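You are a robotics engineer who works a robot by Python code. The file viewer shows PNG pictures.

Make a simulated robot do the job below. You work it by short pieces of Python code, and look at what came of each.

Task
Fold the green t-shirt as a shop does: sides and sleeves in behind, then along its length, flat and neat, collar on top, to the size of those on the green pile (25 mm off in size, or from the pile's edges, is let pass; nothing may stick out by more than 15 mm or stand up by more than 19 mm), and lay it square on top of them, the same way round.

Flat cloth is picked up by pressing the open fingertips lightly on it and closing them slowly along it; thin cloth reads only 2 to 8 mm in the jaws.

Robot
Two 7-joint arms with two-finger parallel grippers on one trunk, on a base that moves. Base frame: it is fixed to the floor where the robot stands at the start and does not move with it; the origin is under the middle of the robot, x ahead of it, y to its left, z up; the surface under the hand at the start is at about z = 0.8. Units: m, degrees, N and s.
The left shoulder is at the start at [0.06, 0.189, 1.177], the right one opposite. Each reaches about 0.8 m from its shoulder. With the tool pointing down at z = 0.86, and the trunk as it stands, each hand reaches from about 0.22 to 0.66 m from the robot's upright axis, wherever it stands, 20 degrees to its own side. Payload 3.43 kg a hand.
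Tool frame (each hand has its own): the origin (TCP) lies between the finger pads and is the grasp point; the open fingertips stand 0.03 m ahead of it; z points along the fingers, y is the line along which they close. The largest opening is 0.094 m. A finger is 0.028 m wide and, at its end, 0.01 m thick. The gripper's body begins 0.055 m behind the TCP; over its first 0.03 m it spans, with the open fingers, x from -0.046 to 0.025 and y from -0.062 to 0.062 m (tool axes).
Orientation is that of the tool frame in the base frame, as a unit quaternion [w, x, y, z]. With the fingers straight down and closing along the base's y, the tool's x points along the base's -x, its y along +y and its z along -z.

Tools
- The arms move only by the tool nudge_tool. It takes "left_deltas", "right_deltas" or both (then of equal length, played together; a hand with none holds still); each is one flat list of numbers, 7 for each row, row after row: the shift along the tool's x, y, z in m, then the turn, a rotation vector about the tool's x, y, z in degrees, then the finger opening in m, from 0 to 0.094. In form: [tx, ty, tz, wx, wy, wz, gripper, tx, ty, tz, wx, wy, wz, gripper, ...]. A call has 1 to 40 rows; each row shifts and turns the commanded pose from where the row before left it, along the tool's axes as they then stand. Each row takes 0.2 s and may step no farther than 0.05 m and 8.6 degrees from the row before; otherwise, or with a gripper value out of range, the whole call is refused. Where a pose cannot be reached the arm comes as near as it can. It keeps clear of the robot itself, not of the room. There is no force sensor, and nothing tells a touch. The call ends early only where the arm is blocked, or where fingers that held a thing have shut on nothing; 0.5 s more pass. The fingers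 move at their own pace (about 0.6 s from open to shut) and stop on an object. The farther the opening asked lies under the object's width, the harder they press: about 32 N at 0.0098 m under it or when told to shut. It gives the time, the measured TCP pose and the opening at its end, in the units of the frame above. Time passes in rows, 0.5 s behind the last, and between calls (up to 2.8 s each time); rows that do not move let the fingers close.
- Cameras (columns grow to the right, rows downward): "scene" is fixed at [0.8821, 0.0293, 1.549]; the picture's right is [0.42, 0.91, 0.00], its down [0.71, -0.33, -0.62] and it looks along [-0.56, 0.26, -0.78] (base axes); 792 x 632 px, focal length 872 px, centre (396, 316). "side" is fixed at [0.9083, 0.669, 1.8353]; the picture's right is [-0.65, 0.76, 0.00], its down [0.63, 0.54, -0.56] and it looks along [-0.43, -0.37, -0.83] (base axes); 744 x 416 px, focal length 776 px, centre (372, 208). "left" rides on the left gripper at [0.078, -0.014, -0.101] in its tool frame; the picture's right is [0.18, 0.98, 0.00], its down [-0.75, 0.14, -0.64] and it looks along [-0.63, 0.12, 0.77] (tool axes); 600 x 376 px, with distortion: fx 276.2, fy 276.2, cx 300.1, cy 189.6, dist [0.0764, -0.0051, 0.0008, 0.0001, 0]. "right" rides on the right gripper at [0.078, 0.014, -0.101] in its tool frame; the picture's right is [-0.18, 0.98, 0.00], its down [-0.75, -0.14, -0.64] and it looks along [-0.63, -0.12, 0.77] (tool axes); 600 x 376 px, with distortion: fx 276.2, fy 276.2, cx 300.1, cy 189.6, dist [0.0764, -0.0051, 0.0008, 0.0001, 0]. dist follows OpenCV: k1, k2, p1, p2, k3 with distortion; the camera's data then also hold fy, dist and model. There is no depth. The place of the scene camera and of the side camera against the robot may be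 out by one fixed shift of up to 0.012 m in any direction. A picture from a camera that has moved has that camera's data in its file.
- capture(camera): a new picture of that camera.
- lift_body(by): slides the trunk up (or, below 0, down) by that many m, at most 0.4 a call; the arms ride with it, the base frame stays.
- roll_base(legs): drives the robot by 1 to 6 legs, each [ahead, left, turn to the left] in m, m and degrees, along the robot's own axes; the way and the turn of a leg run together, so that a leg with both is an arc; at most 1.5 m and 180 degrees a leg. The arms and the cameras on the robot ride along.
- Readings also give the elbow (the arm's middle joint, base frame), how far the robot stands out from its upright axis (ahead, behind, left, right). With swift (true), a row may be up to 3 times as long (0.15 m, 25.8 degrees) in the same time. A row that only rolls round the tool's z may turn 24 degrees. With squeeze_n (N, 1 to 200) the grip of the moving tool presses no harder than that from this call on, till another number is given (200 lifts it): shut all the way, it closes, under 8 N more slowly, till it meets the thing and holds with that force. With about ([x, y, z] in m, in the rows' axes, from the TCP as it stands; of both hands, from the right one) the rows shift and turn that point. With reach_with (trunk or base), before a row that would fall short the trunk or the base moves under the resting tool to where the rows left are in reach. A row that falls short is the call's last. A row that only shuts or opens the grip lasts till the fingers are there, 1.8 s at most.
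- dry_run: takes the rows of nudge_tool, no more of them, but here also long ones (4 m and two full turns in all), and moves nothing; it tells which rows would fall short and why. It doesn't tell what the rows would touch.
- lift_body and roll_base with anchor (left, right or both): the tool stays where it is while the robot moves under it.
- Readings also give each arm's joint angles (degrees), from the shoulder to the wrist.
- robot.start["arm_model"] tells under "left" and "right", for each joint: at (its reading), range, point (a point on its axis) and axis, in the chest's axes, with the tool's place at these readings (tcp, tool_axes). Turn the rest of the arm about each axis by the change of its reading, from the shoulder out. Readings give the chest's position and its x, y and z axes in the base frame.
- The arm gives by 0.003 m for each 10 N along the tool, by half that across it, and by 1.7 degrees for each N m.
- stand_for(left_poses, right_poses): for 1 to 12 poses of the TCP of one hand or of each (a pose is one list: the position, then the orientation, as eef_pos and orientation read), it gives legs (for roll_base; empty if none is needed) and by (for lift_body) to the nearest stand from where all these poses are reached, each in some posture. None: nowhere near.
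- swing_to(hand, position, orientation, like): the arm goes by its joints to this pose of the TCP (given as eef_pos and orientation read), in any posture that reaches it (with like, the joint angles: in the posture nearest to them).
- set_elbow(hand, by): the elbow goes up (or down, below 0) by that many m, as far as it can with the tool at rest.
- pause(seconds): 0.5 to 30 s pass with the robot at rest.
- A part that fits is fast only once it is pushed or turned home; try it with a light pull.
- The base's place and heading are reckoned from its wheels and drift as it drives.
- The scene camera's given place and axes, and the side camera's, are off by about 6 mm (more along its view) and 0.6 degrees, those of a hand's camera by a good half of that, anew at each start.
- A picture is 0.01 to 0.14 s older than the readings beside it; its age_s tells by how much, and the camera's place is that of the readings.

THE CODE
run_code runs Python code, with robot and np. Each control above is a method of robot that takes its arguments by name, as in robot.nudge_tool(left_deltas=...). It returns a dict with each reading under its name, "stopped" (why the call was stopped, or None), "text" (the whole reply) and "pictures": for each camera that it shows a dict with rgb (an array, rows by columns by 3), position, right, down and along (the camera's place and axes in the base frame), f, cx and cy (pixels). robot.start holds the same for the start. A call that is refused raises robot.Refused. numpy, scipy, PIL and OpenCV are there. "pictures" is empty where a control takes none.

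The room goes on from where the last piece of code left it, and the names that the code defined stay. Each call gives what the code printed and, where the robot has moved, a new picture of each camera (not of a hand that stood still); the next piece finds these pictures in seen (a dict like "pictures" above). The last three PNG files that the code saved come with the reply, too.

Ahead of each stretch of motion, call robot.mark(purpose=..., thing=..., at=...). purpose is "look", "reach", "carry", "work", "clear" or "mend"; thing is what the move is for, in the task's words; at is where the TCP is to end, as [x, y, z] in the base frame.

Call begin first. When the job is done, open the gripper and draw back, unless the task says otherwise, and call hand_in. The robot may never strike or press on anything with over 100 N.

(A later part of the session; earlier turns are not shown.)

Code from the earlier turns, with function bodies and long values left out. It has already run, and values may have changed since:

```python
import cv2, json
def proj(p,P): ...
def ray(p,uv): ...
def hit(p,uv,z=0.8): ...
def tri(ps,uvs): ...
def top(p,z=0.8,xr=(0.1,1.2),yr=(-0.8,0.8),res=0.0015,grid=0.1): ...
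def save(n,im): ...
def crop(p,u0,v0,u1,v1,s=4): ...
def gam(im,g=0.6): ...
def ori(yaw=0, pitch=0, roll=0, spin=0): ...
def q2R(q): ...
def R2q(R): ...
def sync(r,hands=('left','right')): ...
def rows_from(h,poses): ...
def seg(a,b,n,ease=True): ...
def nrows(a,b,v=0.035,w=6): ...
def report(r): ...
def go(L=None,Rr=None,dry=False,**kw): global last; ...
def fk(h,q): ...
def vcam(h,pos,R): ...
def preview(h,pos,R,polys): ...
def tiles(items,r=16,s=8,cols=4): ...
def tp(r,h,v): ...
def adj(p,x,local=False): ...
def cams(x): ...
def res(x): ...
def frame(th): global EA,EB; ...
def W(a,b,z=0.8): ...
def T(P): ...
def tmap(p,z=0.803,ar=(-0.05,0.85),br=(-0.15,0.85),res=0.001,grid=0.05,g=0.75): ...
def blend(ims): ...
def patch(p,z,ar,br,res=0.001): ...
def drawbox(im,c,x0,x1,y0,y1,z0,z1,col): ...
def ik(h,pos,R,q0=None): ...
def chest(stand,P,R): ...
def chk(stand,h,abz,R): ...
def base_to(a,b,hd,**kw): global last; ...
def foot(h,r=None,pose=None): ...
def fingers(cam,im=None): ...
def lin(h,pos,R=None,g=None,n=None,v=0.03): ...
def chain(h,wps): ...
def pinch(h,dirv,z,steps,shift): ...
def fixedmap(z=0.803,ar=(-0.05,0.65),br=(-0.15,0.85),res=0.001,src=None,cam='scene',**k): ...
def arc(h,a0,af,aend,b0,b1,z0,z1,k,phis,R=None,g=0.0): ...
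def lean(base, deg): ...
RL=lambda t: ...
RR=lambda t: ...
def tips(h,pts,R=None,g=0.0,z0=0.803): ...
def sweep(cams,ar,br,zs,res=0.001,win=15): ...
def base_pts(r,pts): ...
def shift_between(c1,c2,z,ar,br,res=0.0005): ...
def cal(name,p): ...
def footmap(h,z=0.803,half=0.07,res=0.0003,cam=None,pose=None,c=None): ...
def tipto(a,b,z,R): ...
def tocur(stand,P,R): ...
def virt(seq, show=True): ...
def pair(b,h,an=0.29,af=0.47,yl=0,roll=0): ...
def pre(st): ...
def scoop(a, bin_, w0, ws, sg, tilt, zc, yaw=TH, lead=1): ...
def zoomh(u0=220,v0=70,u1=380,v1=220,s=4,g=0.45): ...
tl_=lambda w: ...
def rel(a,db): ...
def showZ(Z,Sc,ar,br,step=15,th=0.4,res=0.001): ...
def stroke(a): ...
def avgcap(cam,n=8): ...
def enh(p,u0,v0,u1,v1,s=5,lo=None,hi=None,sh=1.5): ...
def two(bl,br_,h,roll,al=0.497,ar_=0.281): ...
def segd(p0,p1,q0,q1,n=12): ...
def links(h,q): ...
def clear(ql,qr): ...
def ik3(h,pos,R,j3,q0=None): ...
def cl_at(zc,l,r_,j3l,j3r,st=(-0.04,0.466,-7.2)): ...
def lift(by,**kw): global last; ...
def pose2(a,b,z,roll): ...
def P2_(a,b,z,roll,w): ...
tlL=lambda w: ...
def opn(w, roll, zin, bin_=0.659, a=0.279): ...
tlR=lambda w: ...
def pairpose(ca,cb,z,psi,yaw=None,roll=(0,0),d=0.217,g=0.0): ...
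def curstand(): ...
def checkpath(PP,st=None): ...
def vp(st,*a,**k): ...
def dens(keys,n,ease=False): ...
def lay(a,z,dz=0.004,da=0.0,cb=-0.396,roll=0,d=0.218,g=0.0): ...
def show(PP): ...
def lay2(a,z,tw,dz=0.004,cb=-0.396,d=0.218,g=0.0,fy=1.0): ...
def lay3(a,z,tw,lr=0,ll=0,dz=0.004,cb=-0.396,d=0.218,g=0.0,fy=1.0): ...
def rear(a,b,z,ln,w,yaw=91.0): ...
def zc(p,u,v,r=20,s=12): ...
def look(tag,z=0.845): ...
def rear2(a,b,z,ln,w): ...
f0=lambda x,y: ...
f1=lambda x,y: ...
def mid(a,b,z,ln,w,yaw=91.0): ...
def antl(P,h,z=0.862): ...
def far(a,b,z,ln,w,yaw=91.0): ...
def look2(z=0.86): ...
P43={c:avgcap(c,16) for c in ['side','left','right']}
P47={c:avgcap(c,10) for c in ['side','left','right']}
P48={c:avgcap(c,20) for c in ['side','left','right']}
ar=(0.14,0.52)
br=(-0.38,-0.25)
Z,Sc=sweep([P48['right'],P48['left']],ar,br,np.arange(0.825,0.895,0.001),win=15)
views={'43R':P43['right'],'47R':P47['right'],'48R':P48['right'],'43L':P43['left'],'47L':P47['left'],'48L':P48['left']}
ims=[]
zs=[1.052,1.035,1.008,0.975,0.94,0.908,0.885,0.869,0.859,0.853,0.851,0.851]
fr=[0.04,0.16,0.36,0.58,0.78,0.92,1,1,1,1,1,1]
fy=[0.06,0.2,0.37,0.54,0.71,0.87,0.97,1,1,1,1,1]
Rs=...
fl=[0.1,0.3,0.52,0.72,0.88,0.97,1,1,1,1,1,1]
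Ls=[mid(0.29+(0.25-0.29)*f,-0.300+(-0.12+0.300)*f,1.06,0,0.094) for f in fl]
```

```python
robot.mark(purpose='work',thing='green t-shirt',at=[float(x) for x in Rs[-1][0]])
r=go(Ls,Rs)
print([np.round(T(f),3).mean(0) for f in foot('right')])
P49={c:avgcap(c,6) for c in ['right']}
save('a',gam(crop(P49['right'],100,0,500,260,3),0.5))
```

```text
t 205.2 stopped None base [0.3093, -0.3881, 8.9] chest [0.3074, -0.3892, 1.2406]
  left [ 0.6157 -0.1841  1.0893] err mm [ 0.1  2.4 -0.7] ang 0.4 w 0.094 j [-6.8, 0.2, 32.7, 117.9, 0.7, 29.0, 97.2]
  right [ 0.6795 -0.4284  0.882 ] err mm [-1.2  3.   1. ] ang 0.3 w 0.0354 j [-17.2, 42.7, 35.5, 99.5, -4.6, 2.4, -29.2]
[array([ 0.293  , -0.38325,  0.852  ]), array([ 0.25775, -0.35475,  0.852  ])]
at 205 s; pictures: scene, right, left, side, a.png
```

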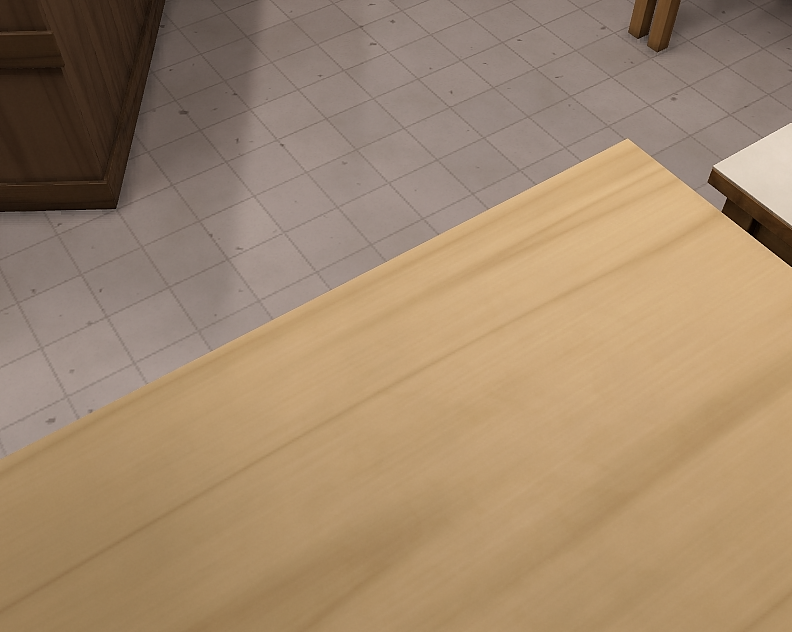

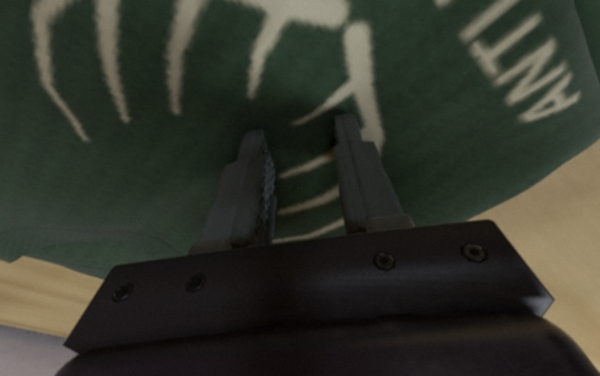

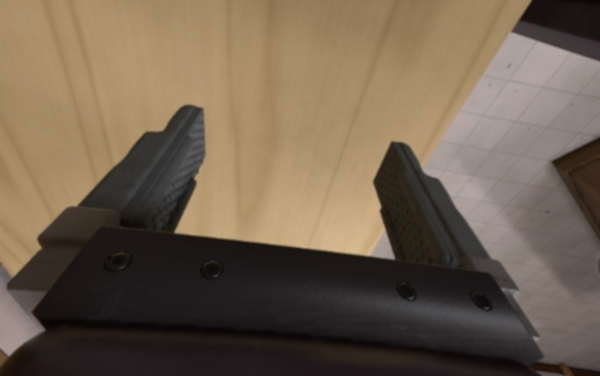

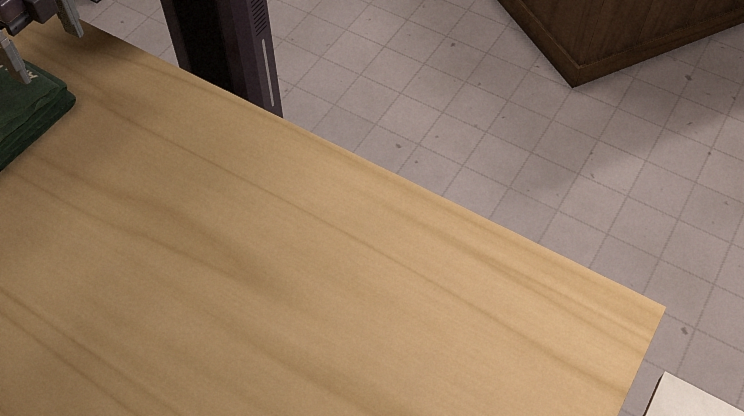

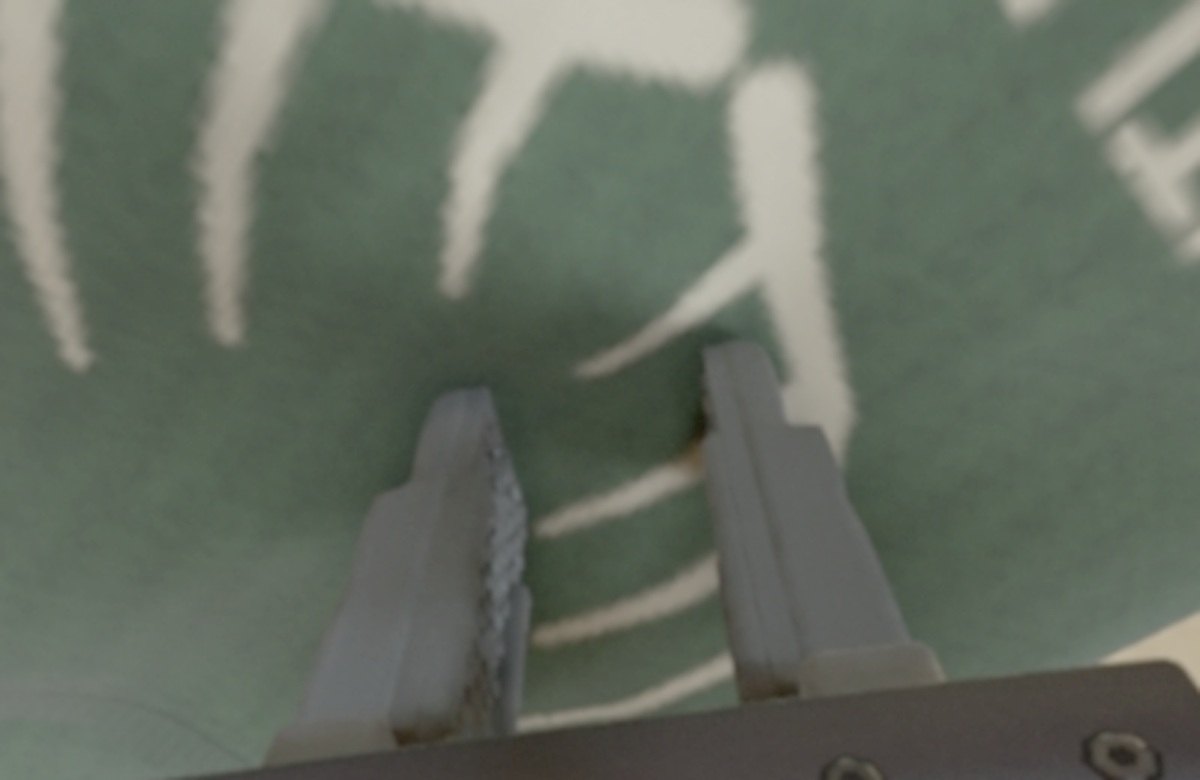

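```python
Rs=[mid(0.276,-0.372,0.8485,0,0.036,yaw=51),mid(0.276,-0.372,0.8485,0,0.036,yaw=51),mid(0.276,-0.372,0.856,0,0.036,yaw=51),mid(0.276,-0.372,0.876,0,0.036,yaw=51),mid(0.275,-0.375,0.902,0,0.06,yaw=53),mid(0.273,-0.383,0.930,0,0.085,yaw=58),mid(0.271,-0.392,0.950,0,0.094,yaw=63),mid(0.270,-0.397,0.958,0,0.094,yaw=66)]
robot.mark(purpose='clear',thing='green t-shirt',at=[float(x) for x in mid(0.25,-0.51,1.08,0,0.094)[0]])
r=go(None,Rs)
P50={'right':avgcap('right',16)}
fr=[0.1,0.3,0.55,0.78,0.94,1.0]
Rs=[mid(0.270+(0.25-0.27)*f,-0.397+(-0.51+0.397)*f,0.958+(1.08-0.958)*f,0,0.094,yaw=66+25*f) for f in fr]
r=go(None,Rs)
P51={c:avgcap(c,20) for c in ['side','right']}
ar=(0.14,0.52); br=(-0.50,-0.25)
Z,Sc=sweep([P50['right'],P51['right']],ar,br,np.arange(0.825,0.895,0.001),win=15); showZ(Z,Sc,ar,br,12,0.5)
save('a',np.hstack([tmap(P51['right'],0.858,(0.10,0.55),(-0.58,-0.20),0.0005,0.025,0.5),tmap(P50['right'],0.858,(0.10,0.55),(-0.58,-0.20),0.0005,0.025,0.5)]))
save('b',gam(crop(P51['right'],80,0,440,230,4),0.5))
```

```text
t 207.3 stopped None base [0.3093, -0.3881, 8.9] chest [0.3075, -0.3895, 1.2406]
  left [ 0.6159 -0.1843  1.0894] err mm [ 0.3  2.2 -0.6] ang 0.4 w 0.094 j [-6.8, 0.2, 32.7, 117.9, 0.7, 29.1, 97.2]
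  right [ 0.6769 -0.4541  0.988 ] err mm [-1.8  2.9  0. ] ang 0.3 w 0.094 j [-13.1, 23.9, 30.2, 114.1, -1.4, 11.7, -51.5]
t 208.8 stopped None base [0.3093, -0.3881, 8.9] chest [0.3073, -0.39, 1.2407]
  left [ 0.6157 -0.1846  1.0895] err mm [ 0.1  1.9 -0.5] ang 0.3 w 0.094 j [-6.8, 0.2, 32.7, 117.9, 0.7, 29.0, 97.2]
  right [ 0.6747 -0.569   1.1105] err mm [-1.9  2.7  0.5] ang 0.2 w 0.094 j [9.4, 4.2, 20.3, 124.3, 0.1, 31.1, -100.7]
   b: -250 -262 -274 -286 -298 -310 -322 -334 -346 -358 -370 -382 -394 -406 -418 -430 -442 -454 -466 -478 -490
0.520    .    .    .    .    .   63    .    .    .    .    .    .    .   81   83   84   82   81    .    .    .
0.508   34    .    .    .    .    .    .    .    .    .    .    .    .   83   84    .    .    .    .    .    .
0.496    .    .    .    .    .    .    .    .    .   60    .    .    .    .   40   40   39   39   43   45    .
0.484    .    .    .    .    .    .    .    .    .   62    .    .   44   45   45   45   44   44   48   49   51
0.472    .    .    .    .    .    .    .    .   84    .    .    .    .   47   48   49    .    .    .    .    .
0.460    .    .    .    .    .    .    .    .    .    .    .    .    .   45   47   50    .    .    .    .   25
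0.448   39    .    .    .    .    .    .    .    .    .    .    .    .    .   50   52   53    .    .   57   58
0.436   42   50    .    .    .    .    .    .    .    .    .    .    .    .   50   52   55   25   57   58   58
0.424   42   53   64   73    .    .    .    .    .    .    .    .    .    .    .    .    .   25   59   59   59
0.412   43   53   65   78   89    .    .    .    .    .    .    .    .    .    .    .   60   60   60   59   86
0.400   44   54   66   79   92   64    .    .    .    .    .    .    .    .   25   25   62   63   61   60   61
0.388   45   55   68   80   93   64   64    .    .    .    .    .    .    .   25   25   64   64   25   61   61
0.376   46   56   69   81   94   64   67   67   60    .    .    .    .    .   64   65   65   62   61   61   28
0.364   47   57   70   83   95   63   69   67   63   54   56    .    .   25   67   67   63   61   61   61   61
0.352   47   58   70   83   95   68   75    .    .   58   59   58    .    .   68   68   66   95   93   60   61
0.340   46   57   71   84   95   73   41   54    .   59   60   60   64   68   68   66    .   59   59    .    .
0.328   46   57   70   83   95   76   52   63   74    .   60   63   65   69   68   66    .   60   60    .    .
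0.316   45   56   69   82   95   80   62   73   85   95    .   64   66   69   69    .    .    .   61   62    .
0.304   48   56   69   82   94   95   67   79   71   80    .    .   65   67   69    .   64   65   63   63    .
0.292   50   58   70   83   95   61   68   75   77   87   69    .   64   67    .   64   66   67    .    .    .
0.280   51   59   72   85   95    .   68   73   79   68   75    .   65    .    .   66   67   68    .    .    .
0.268   43   59   72   84   95    .   66   72   72   71   78    .    .    .    .   67   69    .    .    .    .
0.256   50   59   72   85   95    .   62   66   69   72   68   69    .   64   65   67   69    .    .    .    .
0.244   50   61   75   88   95    .    .   61   65   66   65   68    .   63   64   65   25    .    .    .    .
0.232    .    .    .    .    .    .    .    .   55   59   63   64   65   63   65   67    .    .    .    .    .
0.220    .    .    .    .    .    .    .    .    .    .   55   60   63   66   72   82    .    .    .    .    .
0.208    .    .    .    .    .    .    .    .    .    .    .   59   64    .    .    .    .    .    .    .    .
0.196    .    .    .    .    .   68   73   73   71   72   66   67   64    .    .    .    .    .    .    .    .
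0.184    .    .    .    .   59   68   71   69   69   68   66   66   66    .    .    .    .    .    .    .    .
0.172   42   47   58   69   76   74   84   72   70   66   65   65    .    .    .    .    .    .    .    .    .
0.160   30   35   43   52   58   63   68   71   67   69   86    .    .    .    .    .    .    .    .    .    .
0.148   50   25   29   36   42   46   49   49   51   54    .    .    .    .    .    .    .    .    .    .    .
at 209 s; pictures: scene, right, side, a.png, b.png
```

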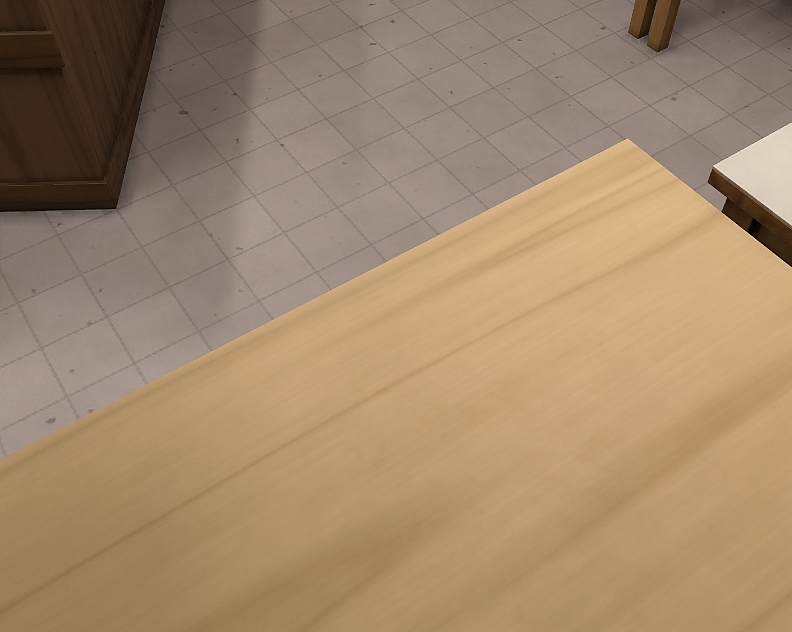

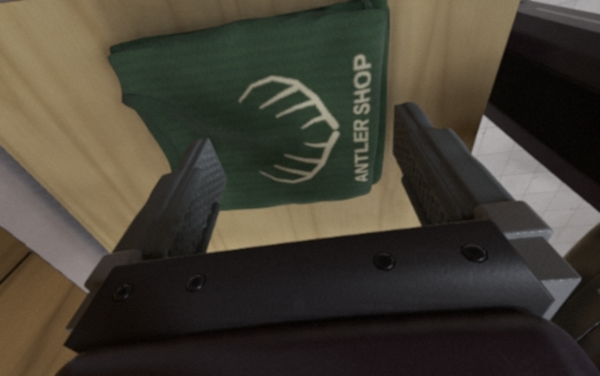

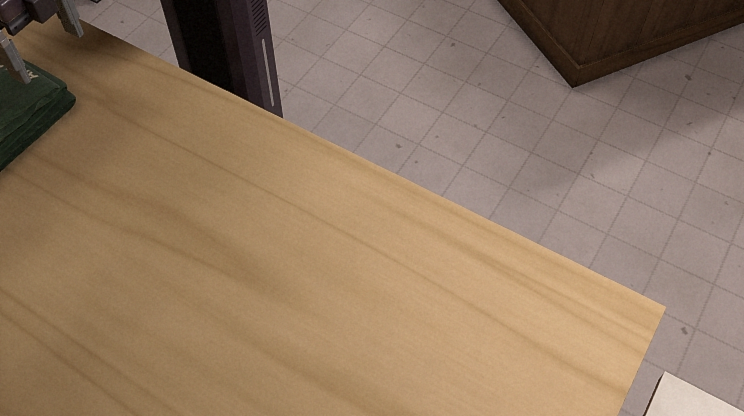

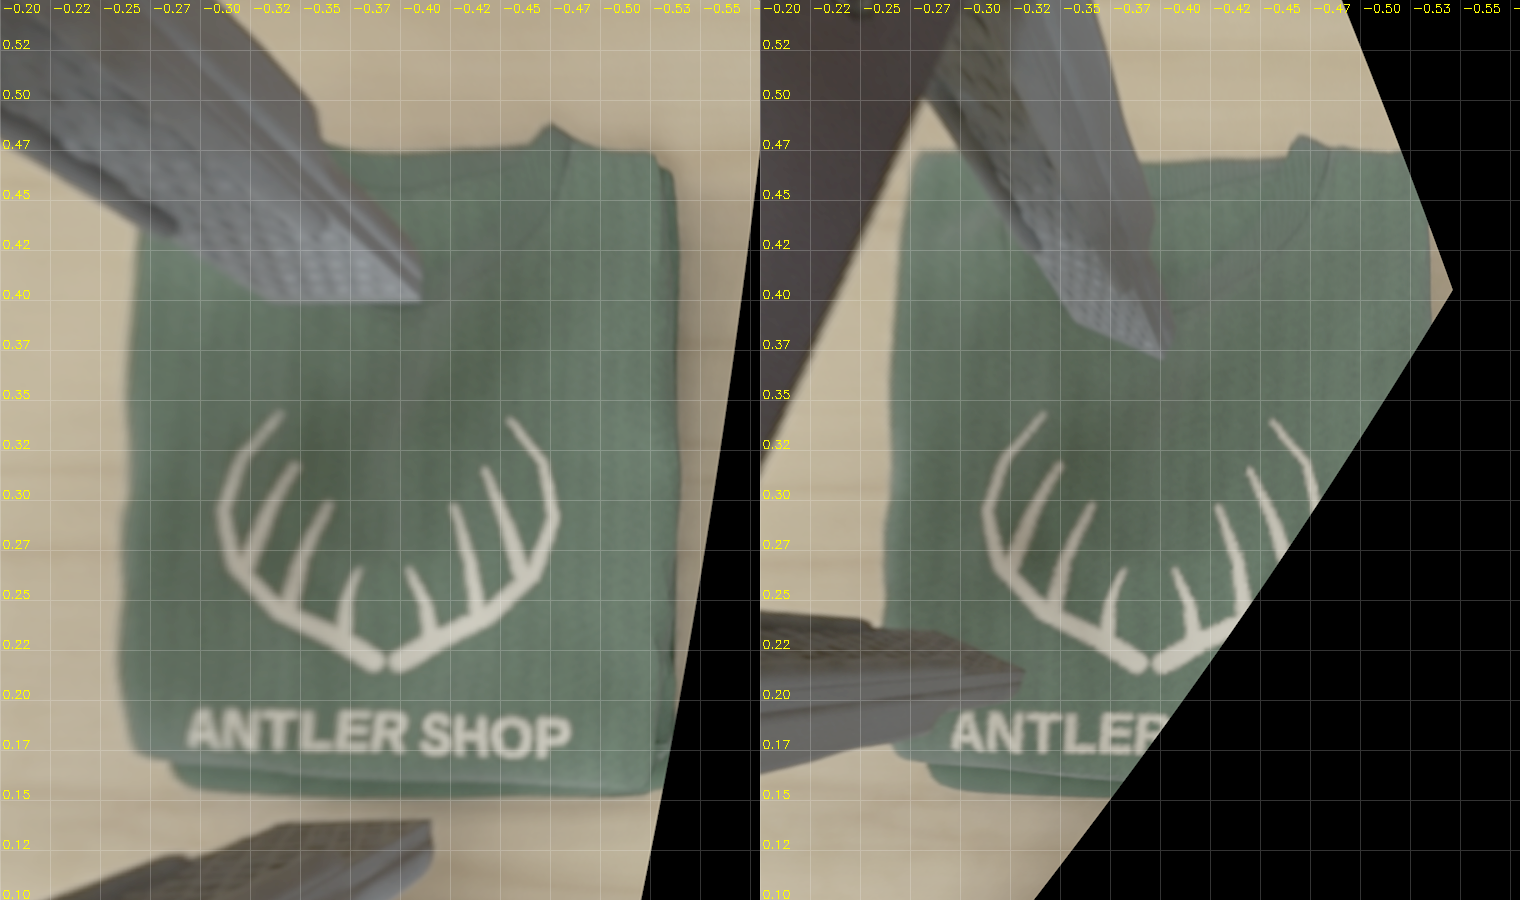

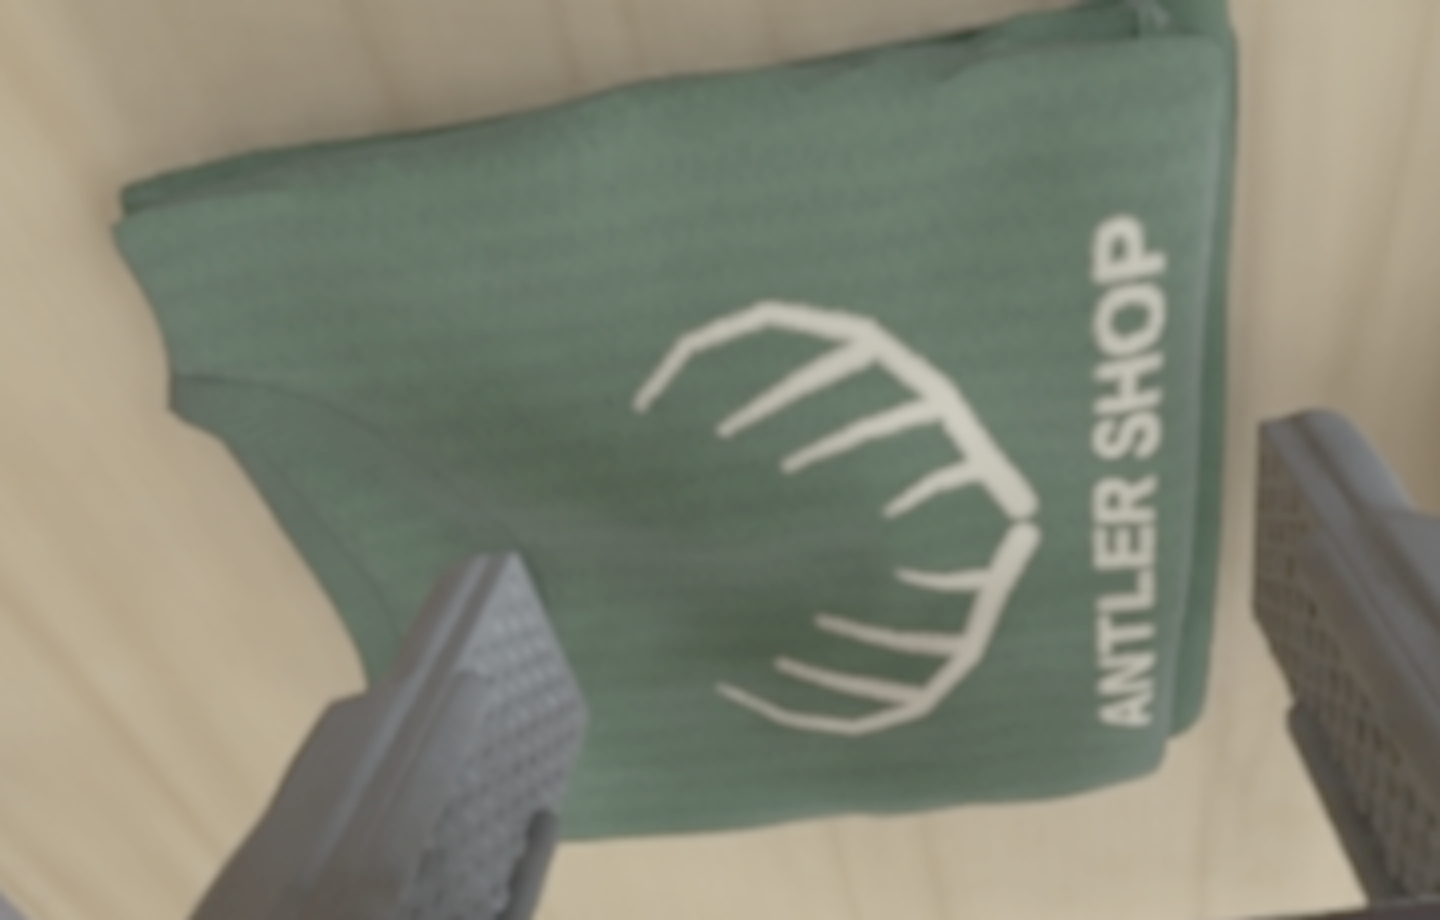

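Request:
hand_in()

```text
Handed in.
```

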